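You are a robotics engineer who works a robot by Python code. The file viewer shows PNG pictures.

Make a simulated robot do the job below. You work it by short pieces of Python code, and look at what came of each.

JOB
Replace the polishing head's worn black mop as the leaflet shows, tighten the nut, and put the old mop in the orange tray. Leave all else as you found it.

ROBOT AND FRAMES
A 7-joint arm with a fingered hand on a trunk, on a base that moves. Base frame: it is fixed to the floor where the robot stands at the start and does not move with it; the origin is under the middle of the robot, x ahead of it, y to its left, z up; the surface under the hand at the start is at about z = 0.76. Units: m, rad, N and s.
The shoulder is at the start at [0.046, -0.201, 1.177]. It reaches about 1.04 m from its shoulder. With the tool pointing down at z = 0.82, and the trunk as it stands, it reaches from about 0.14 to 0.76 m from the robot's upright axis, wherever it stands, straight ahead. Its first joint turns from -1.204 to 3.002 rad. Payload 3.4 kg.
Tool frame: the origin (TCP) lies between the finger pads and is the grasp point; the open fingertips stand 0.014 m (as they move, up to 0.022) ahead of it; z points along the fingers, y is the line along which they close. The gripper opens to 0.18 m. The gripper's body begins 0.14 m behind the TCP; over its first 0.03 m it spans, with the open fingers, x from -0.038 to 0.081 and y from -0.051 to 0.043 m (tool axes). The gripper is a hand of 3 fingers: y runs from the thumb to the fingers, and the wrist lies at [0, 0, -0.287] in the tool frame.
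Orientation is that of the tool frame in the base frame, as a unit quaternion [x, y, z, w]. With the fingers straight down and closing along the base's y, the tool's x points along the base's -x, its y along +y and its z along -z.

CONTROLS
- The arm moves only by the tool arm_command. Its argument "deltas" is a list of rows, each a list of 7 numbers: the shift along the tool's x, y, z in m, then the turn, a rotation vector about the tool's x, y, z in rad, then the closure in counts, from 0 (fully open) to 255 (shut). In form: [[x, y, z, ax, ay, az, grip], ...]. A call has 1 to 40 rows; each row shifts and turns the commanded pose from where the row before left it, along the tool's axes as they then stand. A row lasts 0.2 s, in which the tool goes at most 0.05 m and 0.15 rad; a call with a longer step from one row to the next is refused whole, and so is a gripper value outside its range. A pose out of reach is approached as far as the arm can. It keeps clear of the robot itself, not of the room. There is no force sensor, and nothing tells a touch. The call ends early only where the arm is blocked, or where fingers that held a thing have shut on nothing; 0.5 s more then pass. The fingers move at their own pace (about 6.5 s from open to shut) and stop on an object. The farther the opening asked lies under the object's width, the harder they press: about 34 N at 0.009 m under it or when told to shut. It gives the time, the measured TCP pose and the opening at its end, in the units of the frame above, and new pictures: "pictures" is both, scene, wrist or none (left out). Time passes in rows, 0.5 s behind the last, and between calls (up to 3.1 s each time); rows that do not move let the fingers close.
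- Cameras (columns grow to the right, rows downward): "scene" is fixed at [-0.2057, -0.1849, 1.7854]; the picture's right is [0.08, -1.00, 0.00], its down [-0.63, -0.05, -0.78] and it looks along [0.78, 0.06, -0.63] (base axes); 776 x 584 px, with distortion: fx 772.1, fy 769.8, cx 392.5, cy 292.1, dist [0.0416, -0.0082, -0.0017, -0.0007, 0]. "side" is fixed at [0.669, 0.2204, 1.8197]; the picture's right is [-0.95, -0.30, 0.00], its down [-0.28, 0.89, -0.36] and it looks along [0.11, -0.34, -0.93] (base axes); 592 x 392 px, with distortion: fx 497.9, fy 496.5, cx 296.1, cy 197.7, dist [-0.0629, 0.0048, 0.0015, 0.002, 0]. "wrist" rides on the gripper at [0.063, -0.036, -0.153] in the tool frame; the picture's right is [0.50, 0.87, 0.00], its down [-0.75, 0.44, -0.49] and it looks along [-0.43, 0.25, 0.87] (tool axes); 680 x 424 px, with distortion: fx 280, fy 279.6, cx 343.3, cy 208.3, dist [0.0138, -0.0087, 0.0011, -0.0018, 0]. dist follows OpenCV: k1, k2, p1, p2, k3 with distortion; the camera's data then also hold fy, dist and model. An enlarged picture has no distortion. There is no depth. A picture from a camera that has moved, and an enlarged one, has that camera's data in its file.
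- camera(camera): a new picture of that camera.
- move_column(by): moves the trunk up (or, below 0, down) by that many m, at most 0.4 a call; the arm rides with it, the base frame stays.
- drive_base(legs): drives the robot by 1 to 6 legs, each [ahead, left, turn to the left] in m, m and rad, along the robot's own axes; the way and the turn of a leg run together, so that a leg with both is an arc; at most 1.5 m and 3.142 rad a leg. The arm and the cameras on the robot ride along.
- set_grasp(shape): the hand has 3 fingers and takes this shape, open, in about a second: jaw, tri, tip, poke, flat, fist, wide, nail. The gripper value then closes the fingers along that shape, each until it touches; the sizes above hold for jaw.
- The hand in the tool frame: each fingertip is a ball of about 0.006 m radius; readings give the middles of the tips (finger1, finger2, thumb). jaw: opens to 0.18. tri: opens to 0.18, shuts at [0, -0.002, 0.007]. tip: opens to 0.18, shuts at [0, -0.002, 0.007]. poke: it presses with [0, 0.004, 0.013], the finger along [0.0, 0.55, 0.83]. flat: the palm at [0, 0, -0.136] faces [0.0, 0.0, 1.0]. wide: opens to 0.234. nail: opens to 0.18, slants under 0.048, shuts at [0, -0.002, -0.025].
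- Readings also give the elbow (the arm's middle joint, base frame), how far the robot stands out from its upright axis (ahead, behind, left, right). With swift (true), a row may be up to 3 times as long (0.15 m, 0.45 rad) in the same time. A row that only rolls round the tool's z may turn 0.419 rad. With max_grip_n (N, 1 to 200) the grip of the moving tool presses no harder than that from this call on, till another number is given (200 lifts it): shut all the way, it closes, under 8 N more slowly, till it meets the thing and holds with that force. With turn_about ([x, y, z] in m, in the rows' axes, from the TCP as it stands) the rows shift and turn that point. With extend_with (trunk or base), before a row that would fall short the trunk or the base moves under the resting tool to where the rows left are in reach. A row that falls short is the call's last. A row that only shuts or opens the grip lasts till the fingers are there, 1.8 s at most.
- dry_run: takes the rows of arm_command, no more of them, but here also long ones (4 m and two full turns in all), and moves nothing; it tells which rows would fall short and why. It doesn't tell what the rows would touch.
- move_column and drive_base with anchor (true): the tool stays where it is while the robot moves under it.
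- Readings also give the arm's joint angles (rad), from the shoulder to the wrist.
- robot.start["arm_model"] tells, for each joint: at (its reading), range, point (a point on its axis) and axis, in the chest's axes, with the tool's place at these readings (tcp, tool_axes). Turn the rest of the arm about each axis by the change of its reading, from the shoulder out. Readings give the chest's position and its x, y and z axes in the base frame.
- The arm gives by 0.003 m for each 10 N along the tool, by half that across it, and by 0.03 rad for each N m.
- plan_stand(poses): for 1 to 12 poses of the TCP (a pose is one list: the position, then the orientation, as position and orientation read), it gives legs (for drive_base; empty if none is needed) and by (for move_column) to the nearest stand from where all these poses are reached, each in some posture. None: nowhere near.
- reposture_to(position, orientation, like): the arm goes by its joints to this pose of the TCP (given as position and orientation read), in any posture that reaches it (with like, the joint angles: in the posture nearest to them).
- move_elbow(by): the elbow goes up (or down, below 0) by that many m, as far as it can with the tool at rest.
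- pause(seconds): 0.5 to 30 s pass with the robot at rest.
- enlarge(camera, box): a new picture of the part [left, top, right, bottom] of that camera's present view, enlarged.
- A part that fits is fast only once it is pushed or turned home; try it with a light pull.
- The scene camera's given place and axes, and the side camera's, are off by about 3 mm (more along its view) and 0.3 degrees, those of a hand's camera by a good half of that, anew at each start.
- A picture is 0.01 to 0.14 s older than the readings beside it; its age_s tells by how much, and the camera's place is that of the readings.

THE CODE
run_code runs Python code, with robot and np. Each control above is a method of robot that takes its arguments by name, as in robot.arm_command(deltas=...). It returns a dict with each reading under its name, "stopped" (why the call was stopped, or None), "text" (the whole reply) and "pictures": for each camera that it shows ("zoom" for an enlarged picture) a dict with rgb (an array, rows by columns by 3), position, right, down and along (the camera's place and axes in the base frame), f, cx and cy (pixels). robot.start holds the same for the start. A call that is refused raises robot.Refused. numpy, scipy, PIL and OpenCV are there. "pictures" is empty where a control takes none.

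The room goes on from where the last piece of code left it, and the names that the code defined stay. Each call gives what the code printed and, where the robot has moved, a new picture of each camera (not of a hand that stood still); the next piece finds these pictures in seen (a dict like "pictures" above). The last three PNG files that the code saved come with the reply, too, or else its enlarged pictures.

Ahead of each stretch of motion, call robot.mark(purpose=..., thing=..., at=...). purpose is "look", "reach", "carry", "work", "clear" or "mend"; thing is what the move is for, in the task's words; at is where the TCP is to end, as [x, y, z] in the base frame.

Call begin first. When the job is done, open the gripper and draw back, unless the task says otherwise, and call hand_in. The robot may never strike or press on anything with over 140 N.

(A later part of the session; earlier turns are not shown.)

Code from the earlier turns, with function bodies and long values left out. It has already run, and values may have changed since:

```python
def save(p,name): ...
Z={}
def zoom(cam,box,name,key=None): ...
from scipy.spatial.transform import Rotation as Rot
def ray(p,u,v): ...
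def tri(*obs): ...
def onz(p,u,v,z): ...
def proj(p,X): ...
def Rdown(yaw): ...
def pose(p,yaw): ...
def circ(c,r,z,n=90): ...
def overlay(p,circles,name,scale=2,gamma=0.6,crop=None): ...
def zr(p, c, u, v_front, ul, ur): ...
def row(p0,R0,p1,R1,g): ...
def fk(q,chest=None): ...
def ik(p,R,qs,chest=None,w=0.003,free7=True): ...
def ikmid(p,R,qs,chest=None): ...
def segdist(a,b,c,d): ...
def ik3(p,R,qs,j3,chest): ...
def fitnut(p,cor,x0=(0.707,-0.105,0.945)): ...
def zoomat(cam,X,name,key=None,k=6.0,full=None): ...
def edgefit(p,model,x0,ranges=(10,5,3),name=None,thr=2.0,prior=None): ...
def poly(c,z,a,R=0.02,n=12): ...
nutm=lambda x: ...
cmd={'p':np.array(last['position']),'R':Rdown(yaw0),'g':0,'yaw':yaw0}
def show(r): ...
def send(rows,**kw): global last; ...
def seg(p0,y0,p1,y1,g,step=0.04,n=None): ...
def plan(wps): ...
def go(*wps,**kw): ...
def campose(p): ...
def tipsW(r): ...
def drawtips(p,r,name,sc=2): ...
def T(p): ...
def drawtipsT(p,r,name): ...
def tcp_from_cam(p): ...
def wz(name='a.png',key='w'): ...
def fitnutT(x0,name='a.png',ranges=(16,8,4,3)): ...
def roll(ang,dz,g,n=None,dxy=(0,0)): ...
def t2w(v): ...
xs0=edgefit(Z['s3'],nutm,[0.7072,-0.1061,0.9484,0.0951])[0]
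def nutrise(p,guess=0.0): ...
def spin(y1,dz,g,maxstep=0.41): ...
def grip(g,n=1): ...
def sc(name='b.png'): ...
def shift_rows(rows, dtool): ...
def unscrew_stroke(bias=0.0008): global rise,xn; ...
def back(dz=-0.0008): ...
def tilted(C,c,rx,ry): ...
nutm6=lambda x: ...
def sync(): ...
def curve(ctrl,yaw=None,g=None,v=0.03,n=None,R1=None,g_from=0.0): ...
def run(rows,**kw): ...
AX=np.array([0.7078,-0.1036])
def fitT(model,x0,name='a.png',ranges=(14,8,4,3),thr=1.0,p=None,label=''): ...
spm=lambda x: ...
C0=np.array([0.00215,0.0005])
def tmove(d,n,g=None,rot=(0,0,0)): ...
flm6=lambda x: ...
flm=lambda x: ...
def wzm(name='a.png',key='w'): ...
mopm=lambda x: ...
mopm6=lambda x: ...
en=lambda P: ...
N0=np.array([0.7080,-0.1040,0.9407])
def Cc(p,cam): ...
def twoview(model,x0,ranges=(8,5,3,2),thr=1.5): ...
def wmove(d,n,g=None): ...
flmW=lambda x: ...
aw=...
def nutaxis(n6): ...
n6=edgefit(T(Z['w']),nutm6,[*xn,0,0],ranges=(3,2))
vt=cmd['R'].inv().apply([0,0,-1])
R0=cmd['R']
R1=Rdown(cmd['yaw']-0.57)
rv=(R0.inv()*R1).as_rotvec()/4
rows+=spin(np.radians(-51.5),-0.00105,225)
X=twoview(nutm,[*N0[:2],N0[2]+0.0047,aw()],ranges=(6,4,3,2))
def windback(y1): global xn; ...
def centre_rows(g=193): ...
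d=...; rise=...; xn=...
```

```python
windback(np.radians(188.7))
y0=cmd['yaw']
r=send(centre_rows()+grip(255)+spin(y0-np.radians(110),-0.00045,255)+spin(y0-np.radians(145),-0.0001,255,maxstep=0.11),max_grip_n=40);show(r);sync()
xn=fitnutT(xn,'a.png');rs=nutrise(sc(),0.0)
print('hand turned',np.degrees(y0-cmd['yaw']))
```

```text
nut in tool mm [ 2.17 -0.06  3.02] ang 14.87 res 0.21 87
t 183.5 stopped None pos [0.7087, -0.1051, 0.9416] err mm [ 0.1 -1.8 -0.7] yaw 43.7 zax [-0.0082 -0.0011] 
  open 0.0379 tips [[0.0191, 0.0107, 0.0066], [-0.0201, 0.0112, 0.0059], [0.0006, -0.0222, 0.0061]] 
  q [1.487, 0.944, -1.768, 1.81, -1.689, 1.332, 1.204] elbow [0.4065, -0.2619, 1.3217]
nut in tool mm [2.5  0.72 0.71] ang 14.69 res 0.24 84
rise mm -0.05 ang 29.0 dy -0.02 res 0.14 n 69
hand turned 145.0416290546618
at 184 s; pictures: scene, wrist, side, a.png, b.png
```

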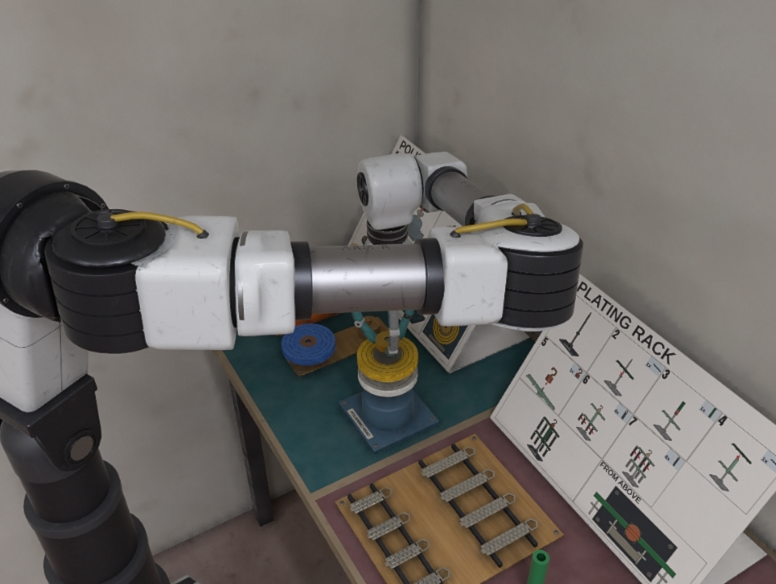

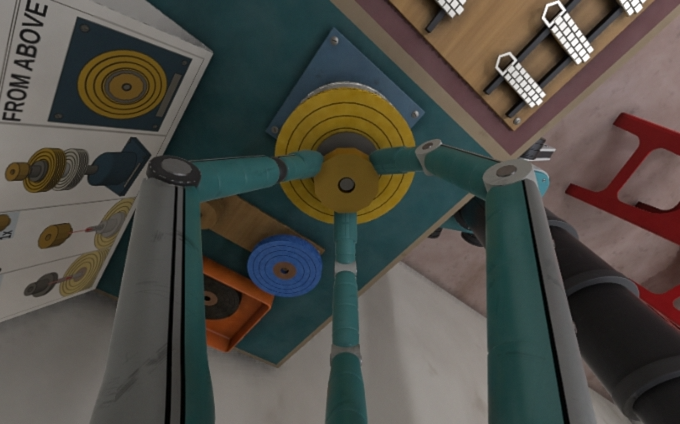

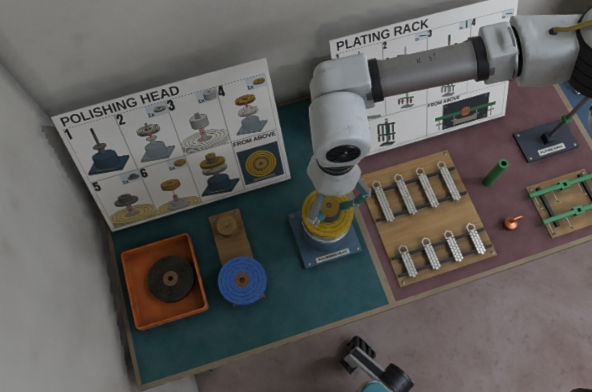

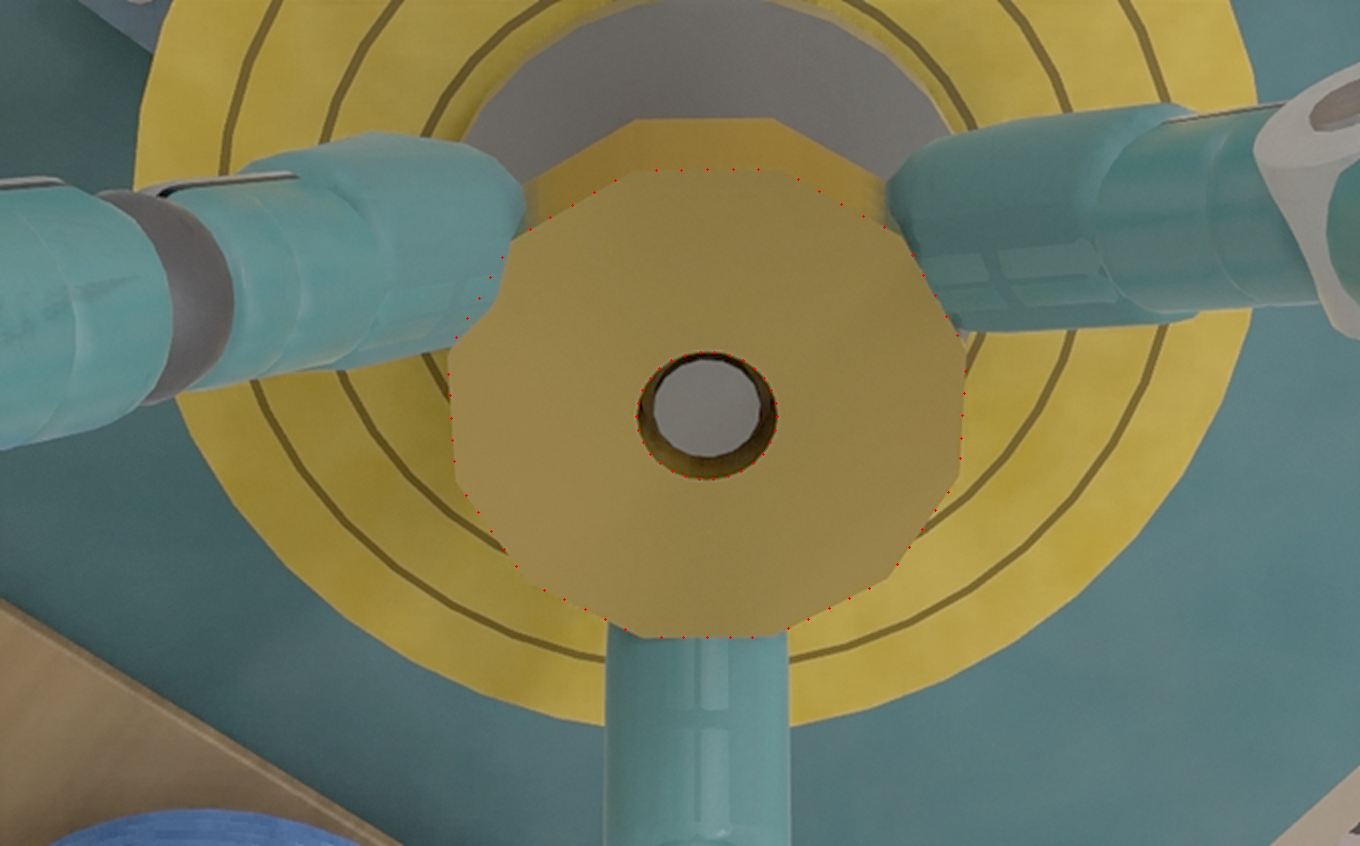

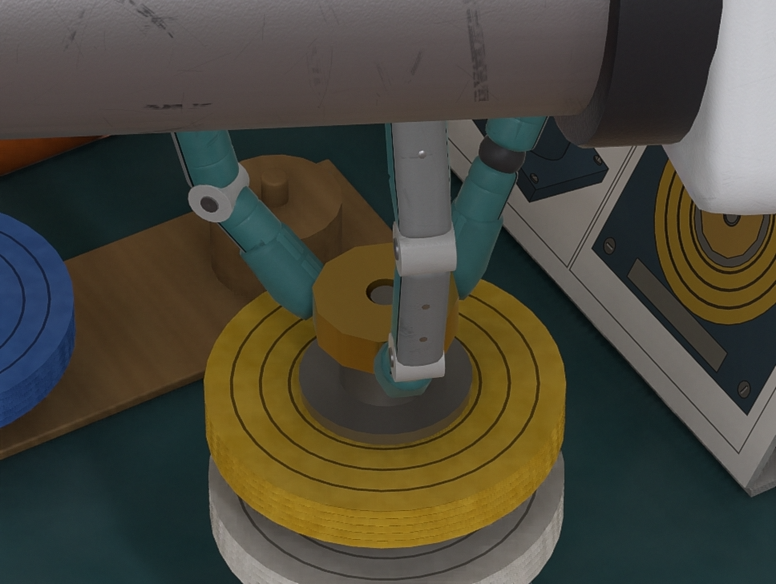

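```python
for i in range(4):
    a0=np.degrees(xn[3])%30;ya=cmd['yaw']
    r=send(spin(ya-np.radians(20),-0.00008,255,maxstep=0.12));show(r);sync()
    xn=fitnutT(xn,'a.png');rs=nutrise(sc(),-0.0001)
    lag=(a0-np.degrees(xn[3])+3)%30-3;print('hand',np.degrees(ya-cmd['yaw']),'lag',lag)
    if r['stopped'] or lag>2 or np.degrees(ya-cmd['yaw'])<18:break
```

```text
t 185.4 stopped None pos [0.7086, -0.1047, 0.9415] err mm [0.6 0.1 0.1] yaw 24.2 zax [-0.0087  0.0022] 
  open 0.0381 tips [[0.0205, 0.0103, 0.0064], [-0.0198, 0.0115, 0.0066], [0.0003, -0.0217, 0.0049]] 
  q [1.482, 0.944, -1.765, 1.808, -1.689, 1.332, 1.543] elbow [0.406, -0.2595, 1.3227]
nut in tool mm [2.74 0.41 0.76] ang 13.09 res 0.22 85
rise mm -0.13 ang 12.2 dy -0.01 res 0.20 n 69
hand 19.42825292860845 lag 1.6020197435903913
t 186.6 stopped None pos [0.7088, -0.1046, 0.9416] err mm [ 0.6 -0.3  0.8] yaw 4.2 zax [-0.0078 -0.0043] 
  open 0.0381 tips [[0.0195, 0.0095, 0.0057], [-0.0198, 0.0115, 0.0066], [0.0001, -0.0218, 0.0056]] 
  q [1.466, 0.944, -1.742, 1.813, -1.703, 1.344, 1.897] elbow [0.4049, -0.2628, 1.3199]
nut in tool mm [3.12 0.13 0.66] ang 10.73 res 0.08 87
rise mm -0.20 ang 22.9 dy -0.01 res 0.19 n 82
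hand 20.063627855086175 lag 2.3588481497616716
at 187 s; pictures: scene, wrist, side, a.png, b.png
```

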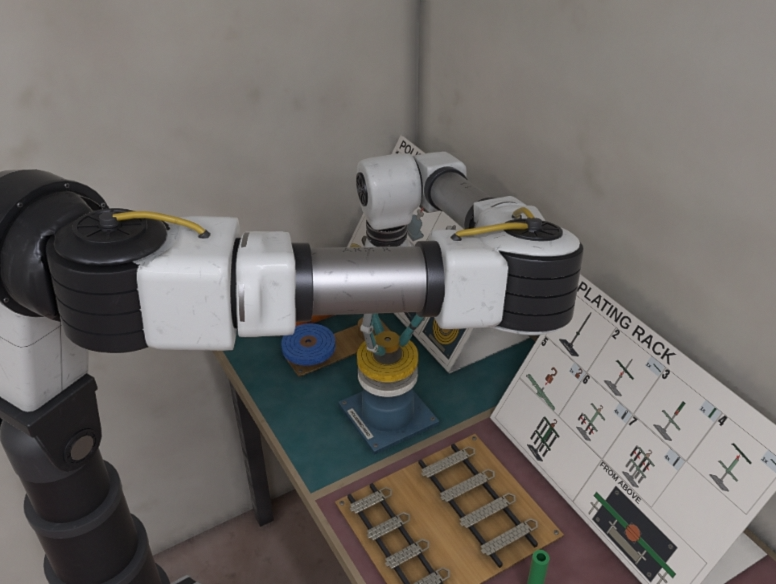

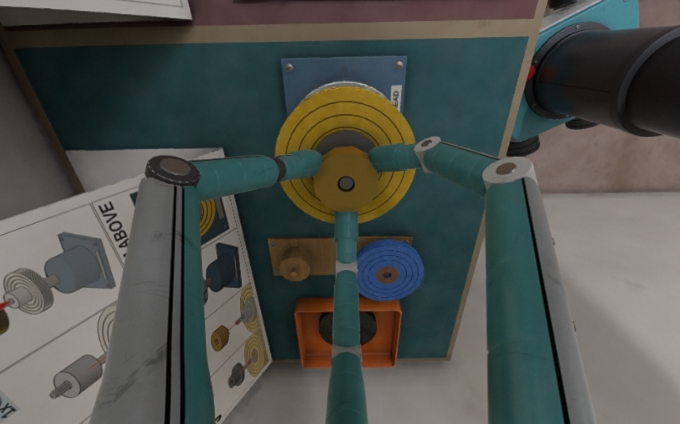

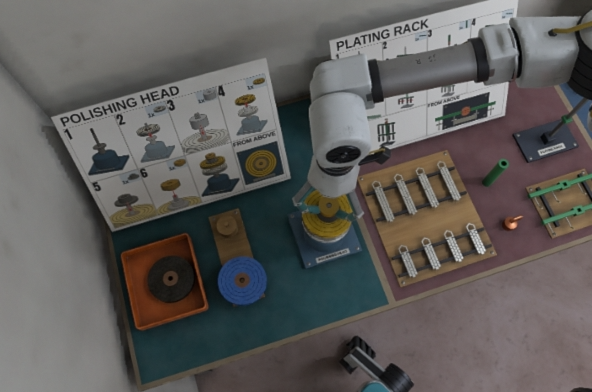

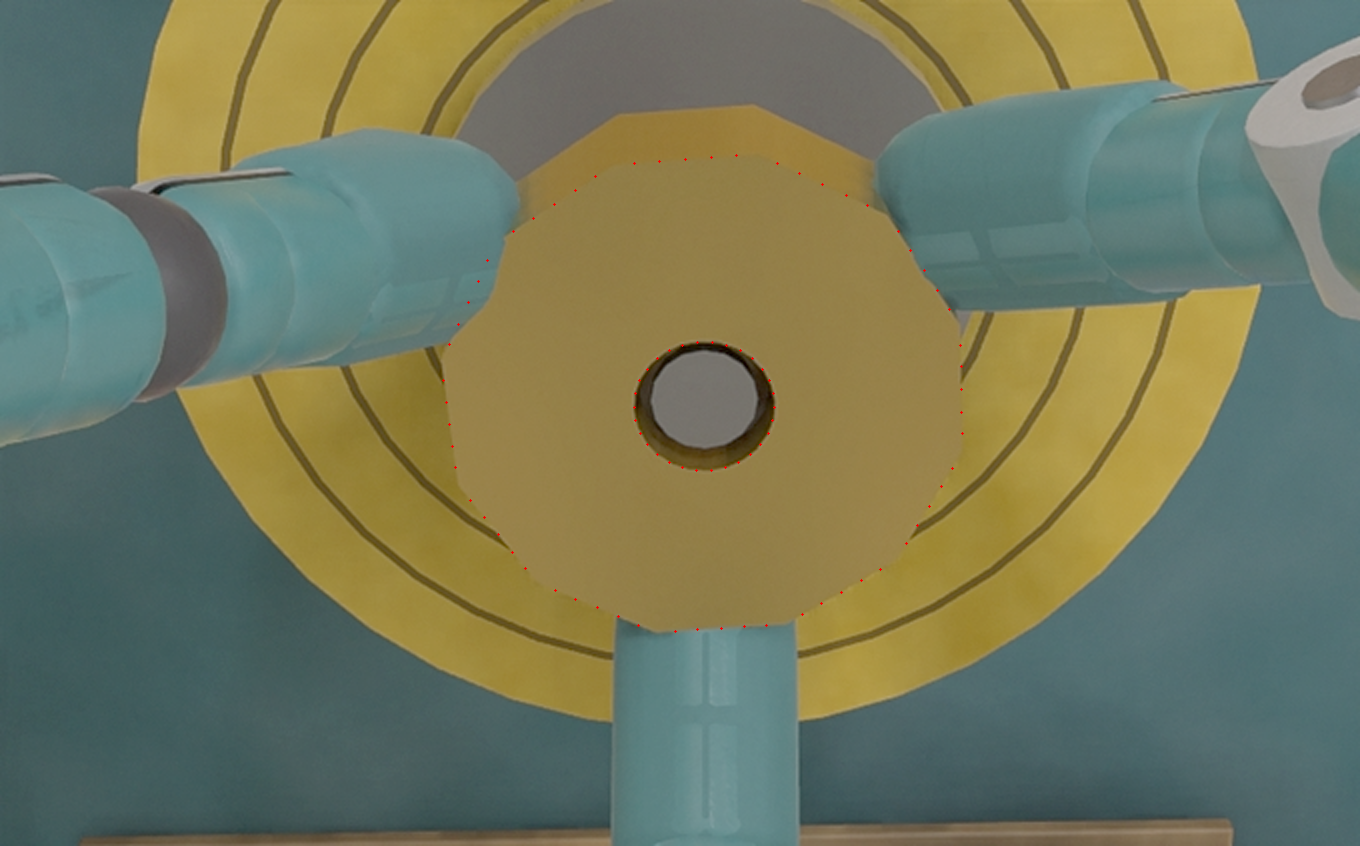

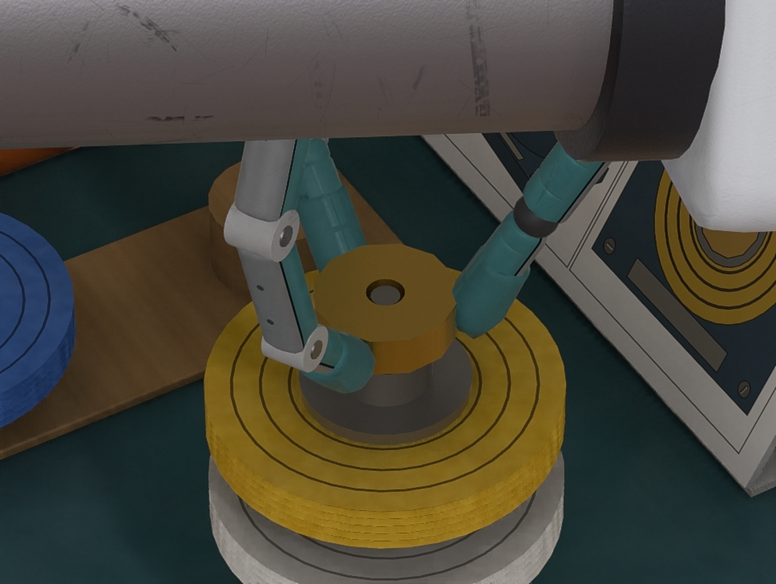

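```python
for i in range(3):
    a0=np.degrees(xn[3])%30;ya=cmd['yaw']
    r=send(spin(ya-np.radians(18),-0.00005,255,maxstep=0.11));show(r);sync()
    xn=fitnutT(xn,'a.png');rs=nutrise(sc(),-0.0003)
    lag=(a0-np.degrees(xn[3])+3)%30-3;print('hand',np.degrees(ya-cmd['yaw']),'lag',lag)
    if r['stopped'] or np.degrees(ya-cmd['yaw'])-lag<9:break
```

```text
t 187.9 stopped None pos [0.7089, -0.1044, 0.9426] err mm [-0.1 -0.1  0.6] yaw -13.6 zax [-0.0044 -0.0035] 
  open 0.0381 tips [[0.0213, 0.0085, 0.0059], [-0.0179, 0.0117, 0.0063], [0.0001, -0.0218, 0.0056]] 
  q [1.475, 0.944, -1.751, 1.815, -1.702, 1.339, 2.211] elbow [0.4069, -0.2619, 1.3191]
nut in tool mm [3.57 0.06 0.9 ] ang 6.56 res 0.22 87
rise mm -0.24 ang 10.1 dy 0.01 res 0.17 n 83
hand 17.758992775089556 lag 4.174899325577737
t 189.1 stopped None pos [0.7089, -0.1047, 0.9425] err mm [-0.4 -0.3  0.6] yaw -30.9 zax [-0.0011 -0.0039] 
  open 0.0382 tips [[0.0224, 0.0086, 0.0056], [-0.0179, 0.0117, 0.0063], [0.0001, -0.0218, 0.0056]] 
  q [1.457, 0.948, -1.73, 1.817, -1.712, 1.347, 2.512] elbow [0.4056, -0.2609, 1.3179]
nut in tool mm [3.57 0.16 1.09] ang 3.43 res 0.23 88
rise mm -0.29 ang 26.3 dy -0.01 res 0.18 n 82
hand 17.33001359744523 lag 3.1264627909877136
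t 190.4 stopped None pos [0.7068, -0.1021, 0.9423] err mm [-2.3  2.9  0.4] yaw -49.3 zax [-0.0108  0.0005] 
  open 0.0378 tips [[0.0181, 0.0069, 0.0054], [-0.0204, 0.0128, 0.006], [0.0001, -0.0218, 0.0056]] 
  q [1.461, 0.944, -1.735, 1.817, -1.702, 1.349, 2.831] elbow [0.4077, -0.2593, 1.3143]
nut in tool mm [  6.37  -3.72 -11.47] ang 24.68 res 1.14 46
rise mm -0.32 ang 14.6 dy -0.00 res 0.15 n 77
hand 18.36672962584865 lag 8.752334741311799
at 190 s; pictures: scene, wrist, side, a.png, b.png
```

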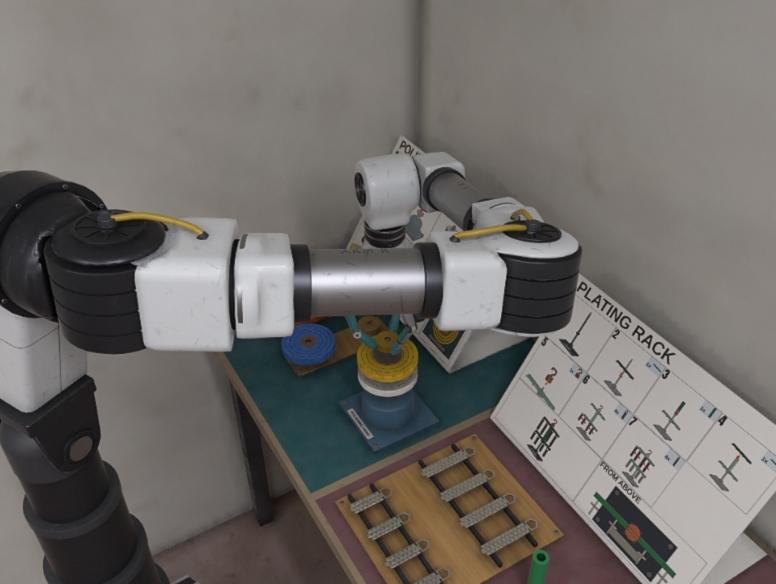

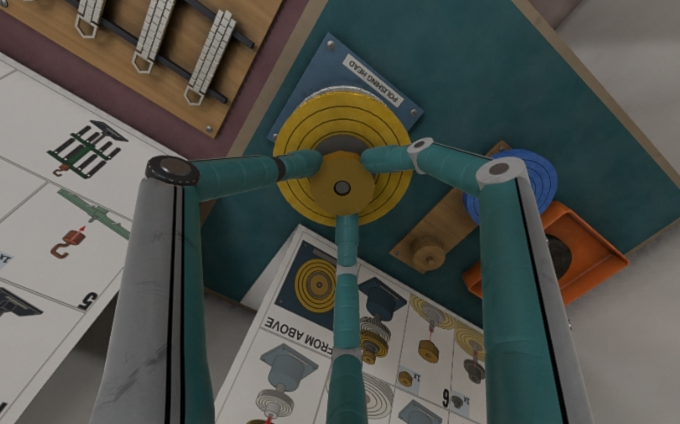

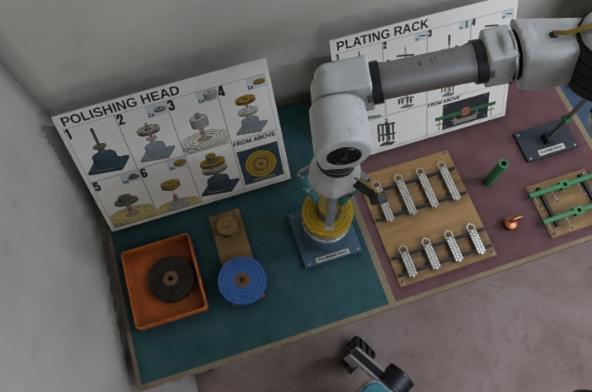

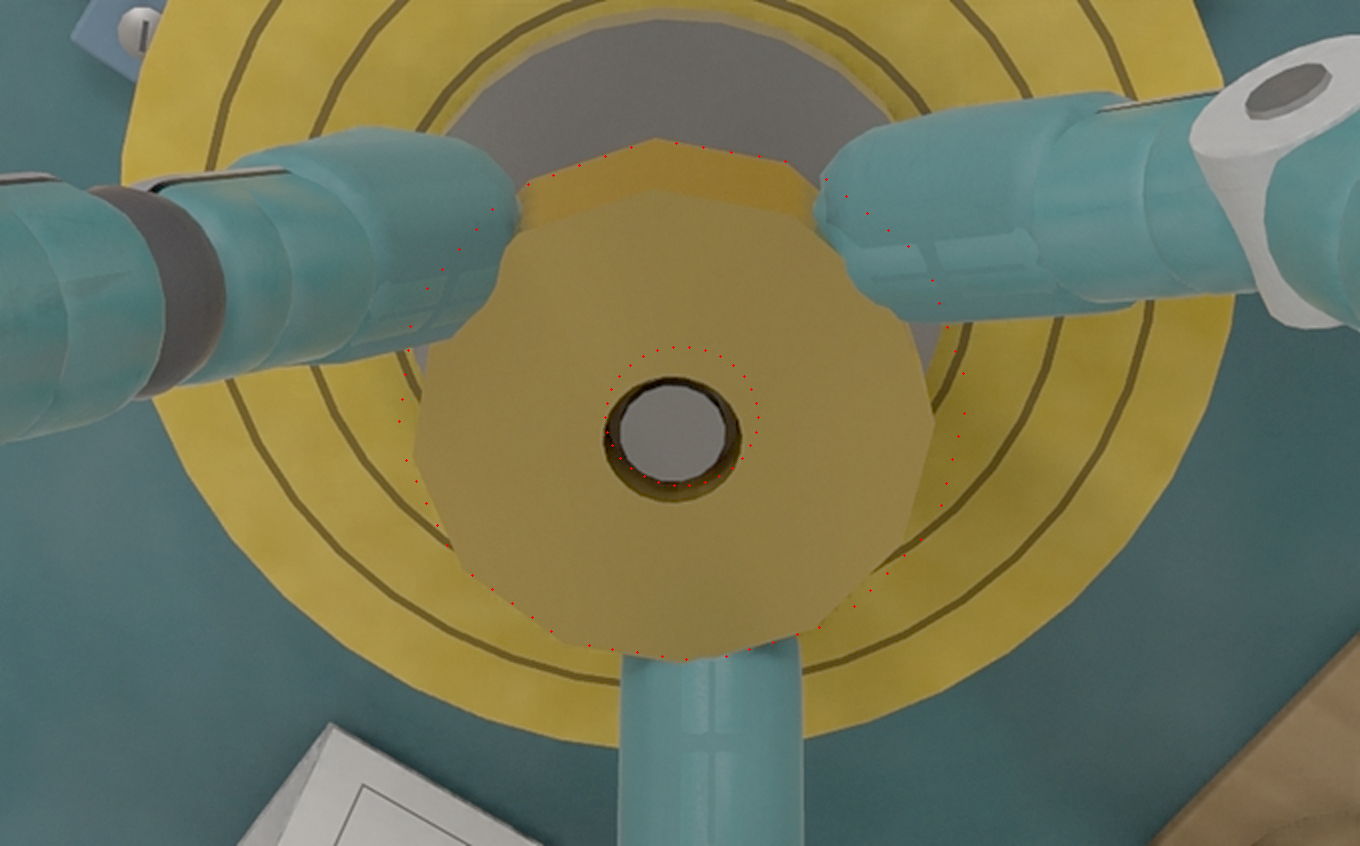

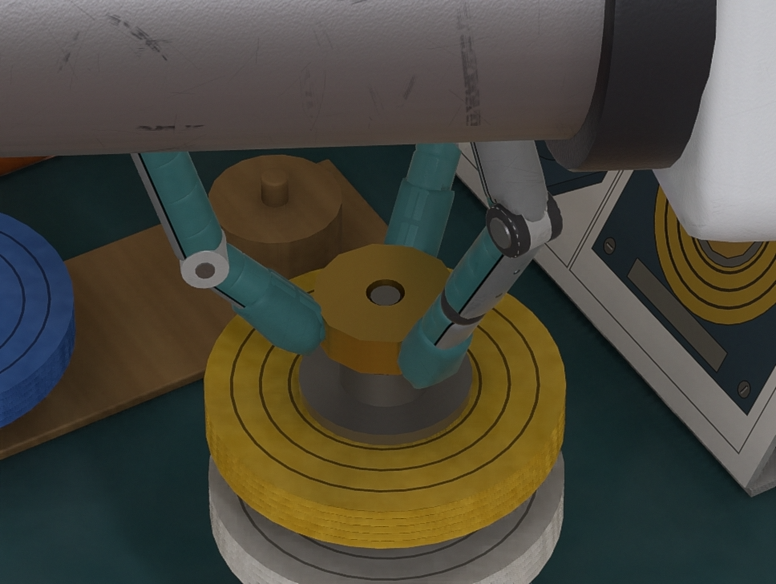

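```python
robot.mark(purpose='clear',thing='nut',at=list(map(float,cmd['p'])))
r=send(grip(178));show(r);sync()
xn=fitnutT([0.0015,-0.0005,0.001,np.radians(26)],'a.png');rs=nutrise(sc(),-0.0003)
```

```text
t 192.3 stopped None pos [0.7082, -0.1032, 0.9427] err mm [ 1.3 -1.6  0.8] yaw -50.1 zax [-0.0089 -0.0002] 
  open 0.0547 tips [[0.0298, 0.0161, 0.0063], [-0.0292, 0.0168, 0.0068], [0.0006, -0.0337, 0.0077]] 
  q [1.463, 0.944, -1.733, 1.81, -1.698, 1.351, 2.84] elbow [0.4048, -0.2606, 1.3166]
nut in tool mm [ 2.22 -0.17  2.7 ] ang 24.41 res 0.22 88
rise mm -0.07 ang 14.5 dy 0.00 res 0.15 n 88
at 192 s; pictures: scene, wrist, side, a.png, b.png
```

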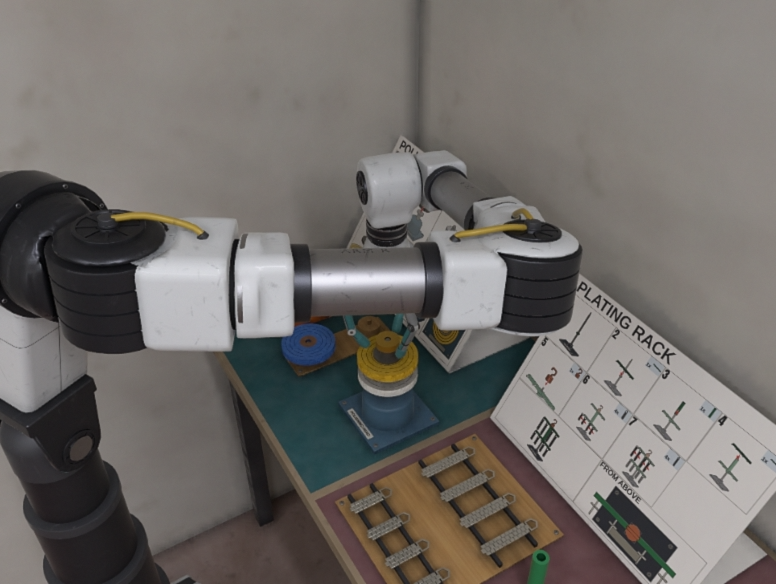

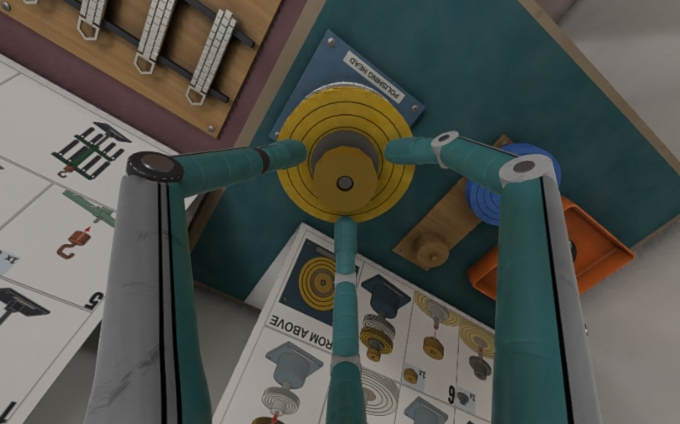

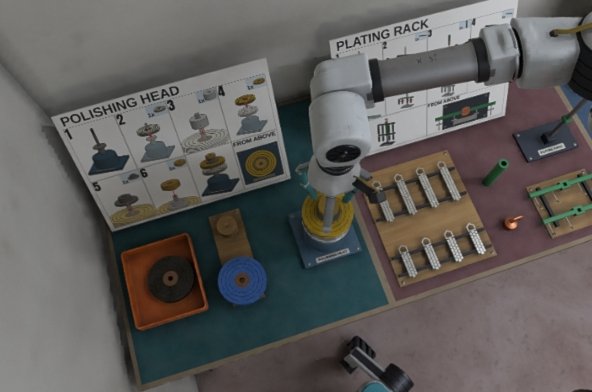

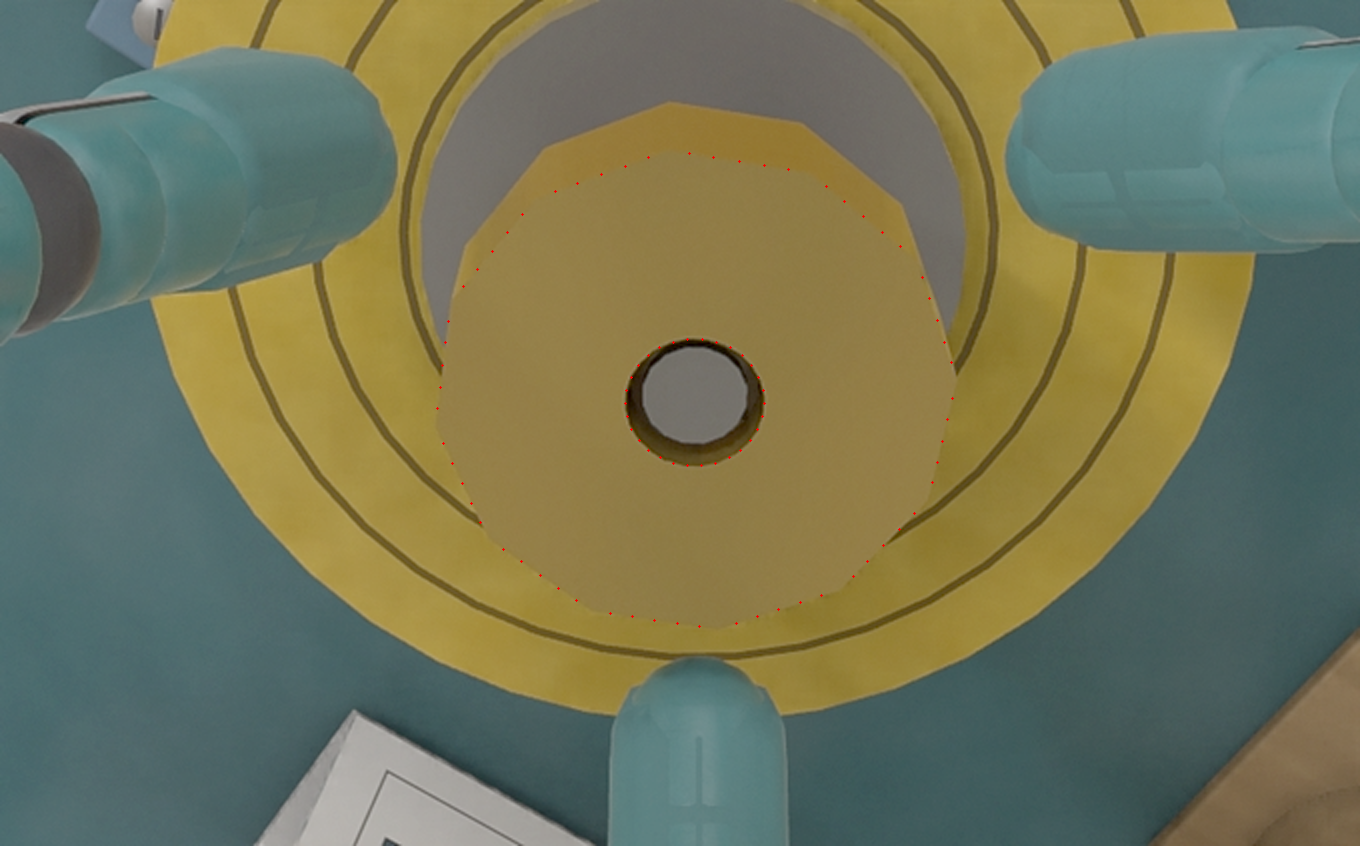

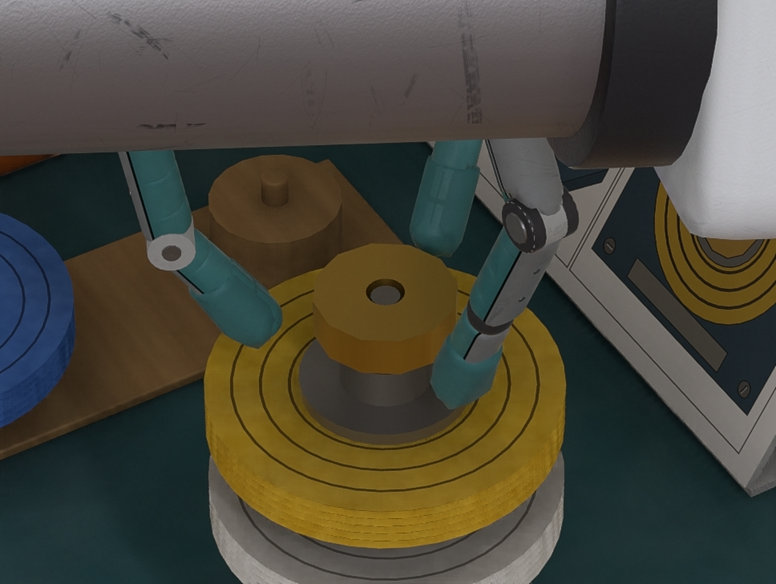

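```python
m=lambda x:nutm([xs0[0],xs0[1]+x[2],xs0[2]+x[0],x[1]])
for k,a in(('s3',0.087),('s',0.253)):
    for g in(-0.00063,-0.00031,0.00004,0.0003):
        o=edgefit(Z[k],m,[g,a,0.00003],ranges=(3,2,2),thr=1.5);print(k,np.round(o[0]*[1e3,57.3,1e3],2),round(o[1],2),o[2])
mh=lambda x:[circ([xs0[0],xs0[1]+x[1]],x[2],xs0[2]+x[0],60)]
for k in('s3','s'):
    print(k,edgefit(Z[k],mh,[-0.0001,0,0.0053],ranges=(3,2,2))[0]*1e3)
sc();
overlay(Z['s3'],[],'a.png',scale=5,crop=(295,230,475,390));overlay(Z['s'],[],'b.png',scale=5,crop=(295,230,475,390))
for k in('s3','s'):
    print(k,Z[k]['rgb'][274:310,380:391,0].mean(1).round().astype(int))
```

```text
s3 [-0.    5.14 -0.  ] 0.02 84
s3 [-0.    5.11 -0.01] 0.01 84
s3 [-0.    4.77 -0.01] 0.03 84
s3 [-0.    5.21 -0.01] 0.03 83
s [-0.08 14.54  0.  ] 0.23 89
s [-0.08 14.33  0.01] 0.25 89
s [-0.08 14.33  0.  ] 0.23 89
s [-0.07 15.11  0.01] 0.23 88
s3 [-0.0293 -0.0037  5.2796]
s [-0.1215 -0.0026  5.2628]
s3 [100 100 100 102  90  70  67  66  62  59  54  57  72  72  70  70  70  69
  69  69  69  70  70  71  70  70  70  70  70  71  80  98 101 102 102 102]
s [98 98 97 98 92 66 59 59 57 54 49 52 65 66 64 64 63 64 63 63 63 63 63 63
 63 63 63 63 63 64 69 88 94 95 95 95]
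at 192 s; pictures: a.png, b.png
```

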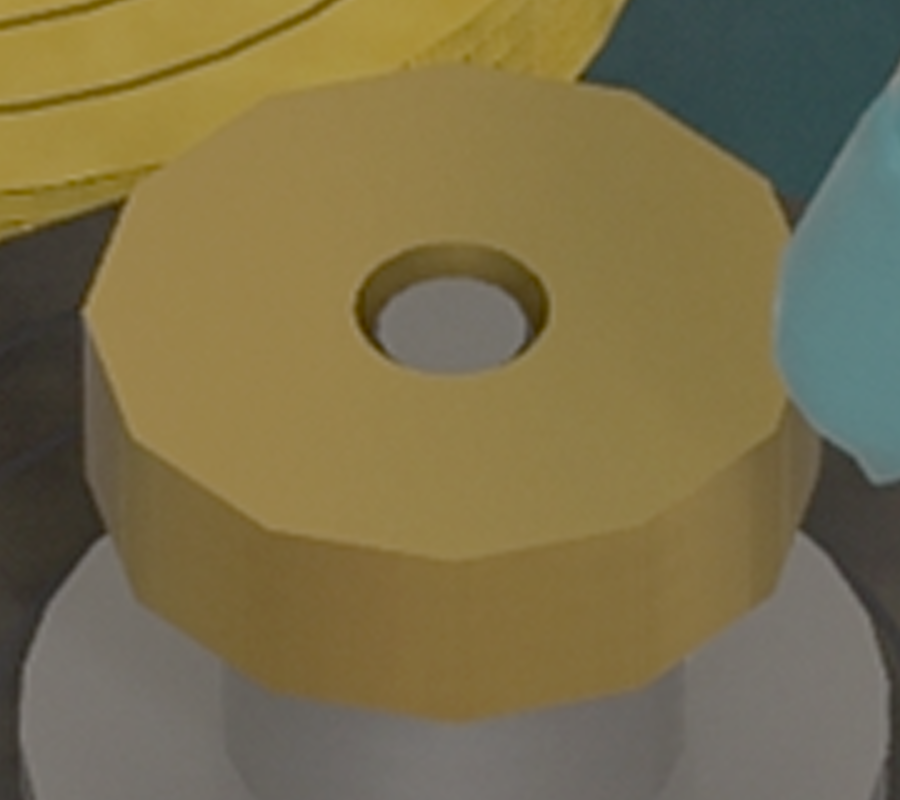

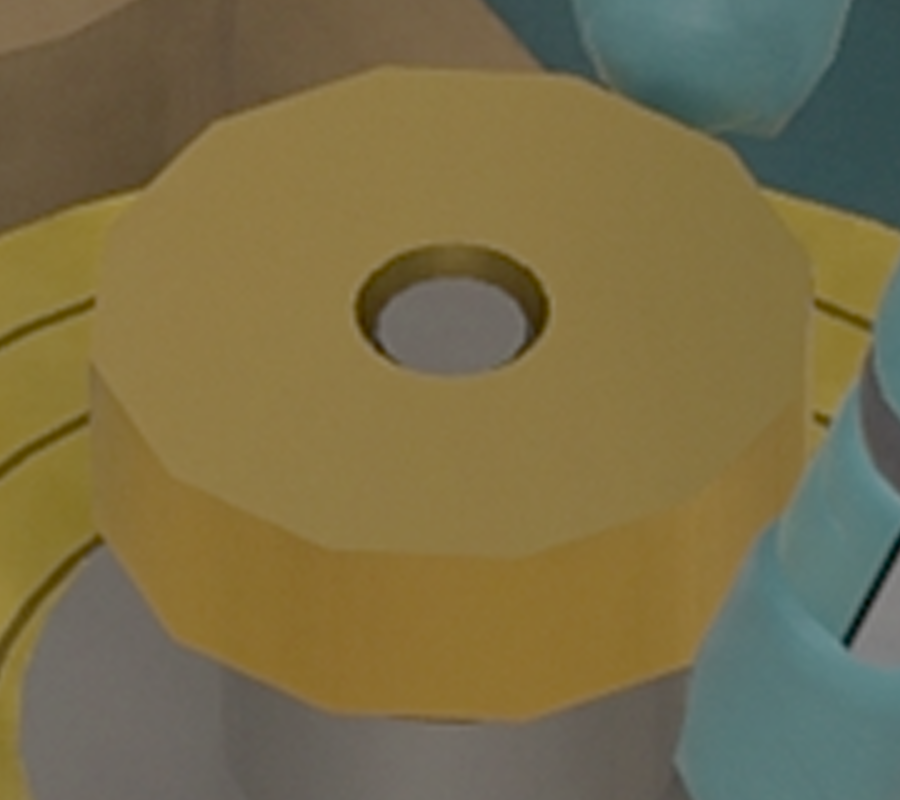

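```python
sync();P=cmd['p'].copy()
robot.mark(purpose='clear',thing='polishing head',at=[0.63,-0.13,1.12])
r=run(curve([P+[0,0,0.10],[0.63,-0.13,1.12]],g=0,n=20))
rs=nutrise(sc(),-0.0001)
p=zoom('scene',[235,245,455,460],'a.png');p=zoom('side',[100,180,410,390],'c.png')
```

```text
t 196.8 stopped None pos [0.6273, -0.1292, 1.1207] err mm [-2.7  0.8  0.7] yaw -50.2 zax [0.0008 0.0018] 
  open 0.1798 tips [[0.0837, 0.0485, 0.0082], [-0.0845, 0.0479, 0.0082], [-0.0003, -0.0961, 0.0064]] 
  q [1.726, 1.206, -1.585, 2.025, -1.47, 1.66, 2.777] elbow [0.3072, -0.2711, 1.3799]
rise mm -0.10 ang 15.1 dy -0.02 res 0.16 n 76
at 197 s; pictures: scene, wrist, side, b.png, a.png, c.png
```

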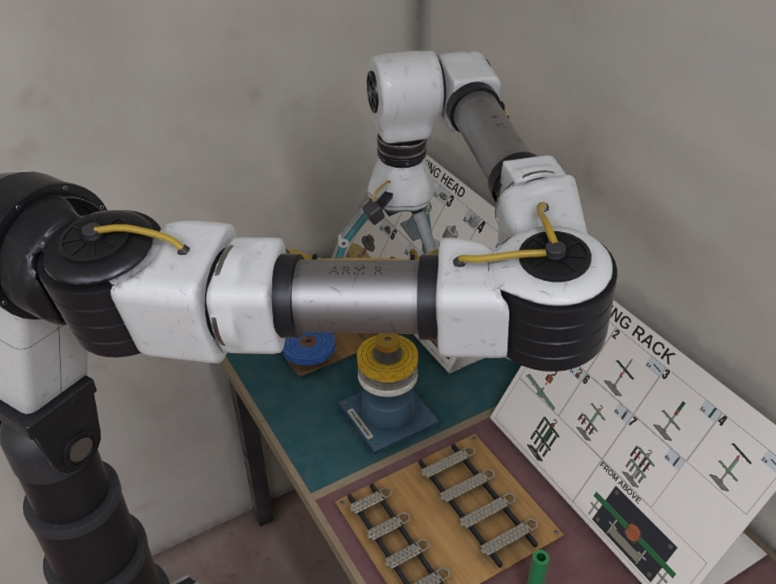

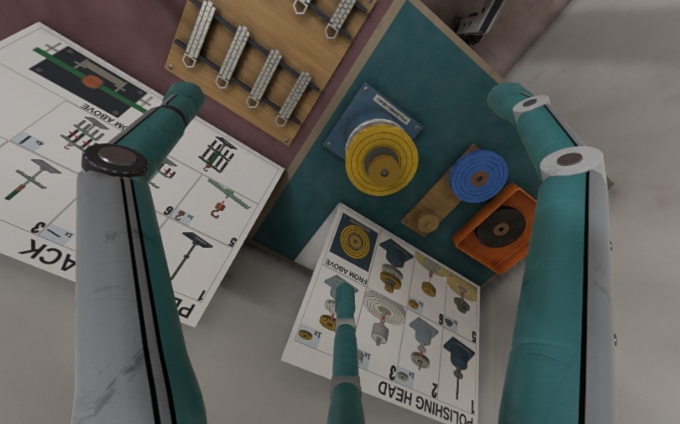

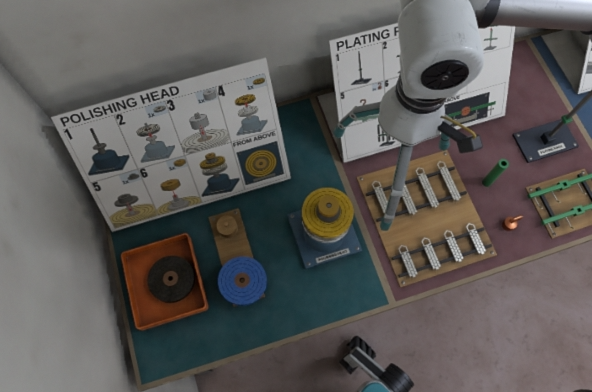

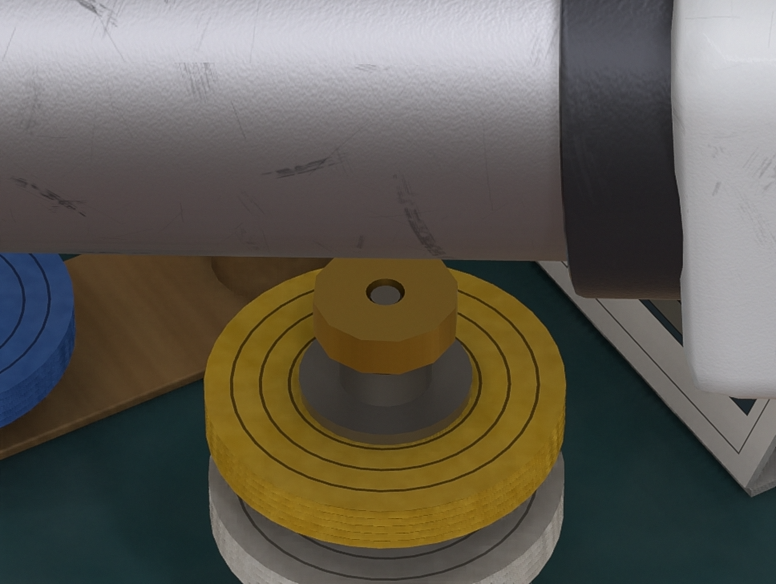

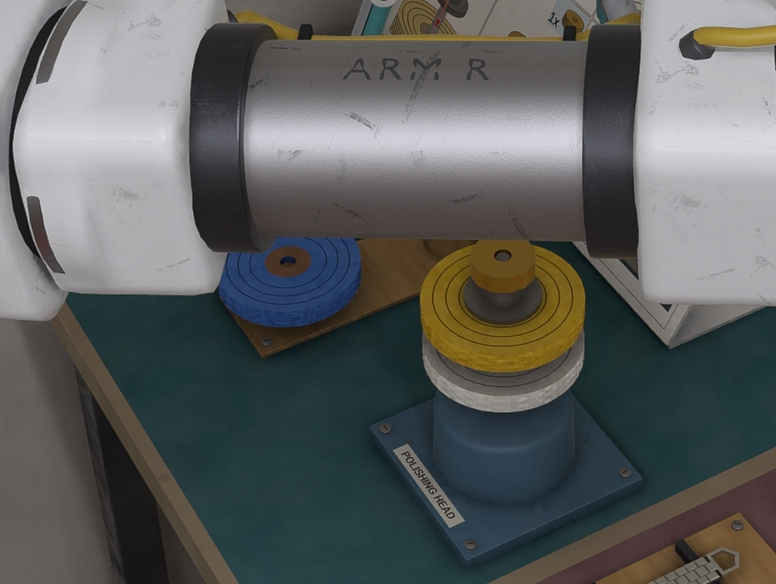

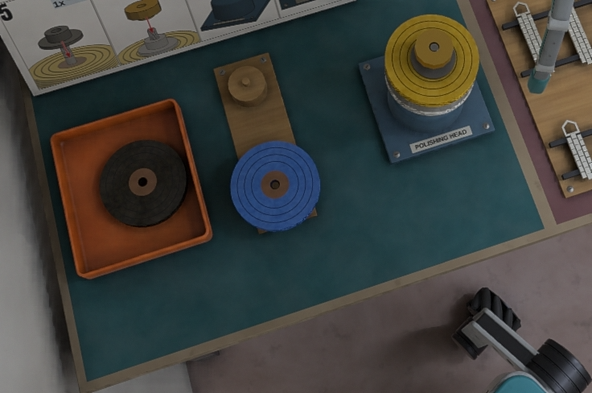

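Request:
hand_in()

```text
Handed in.
```

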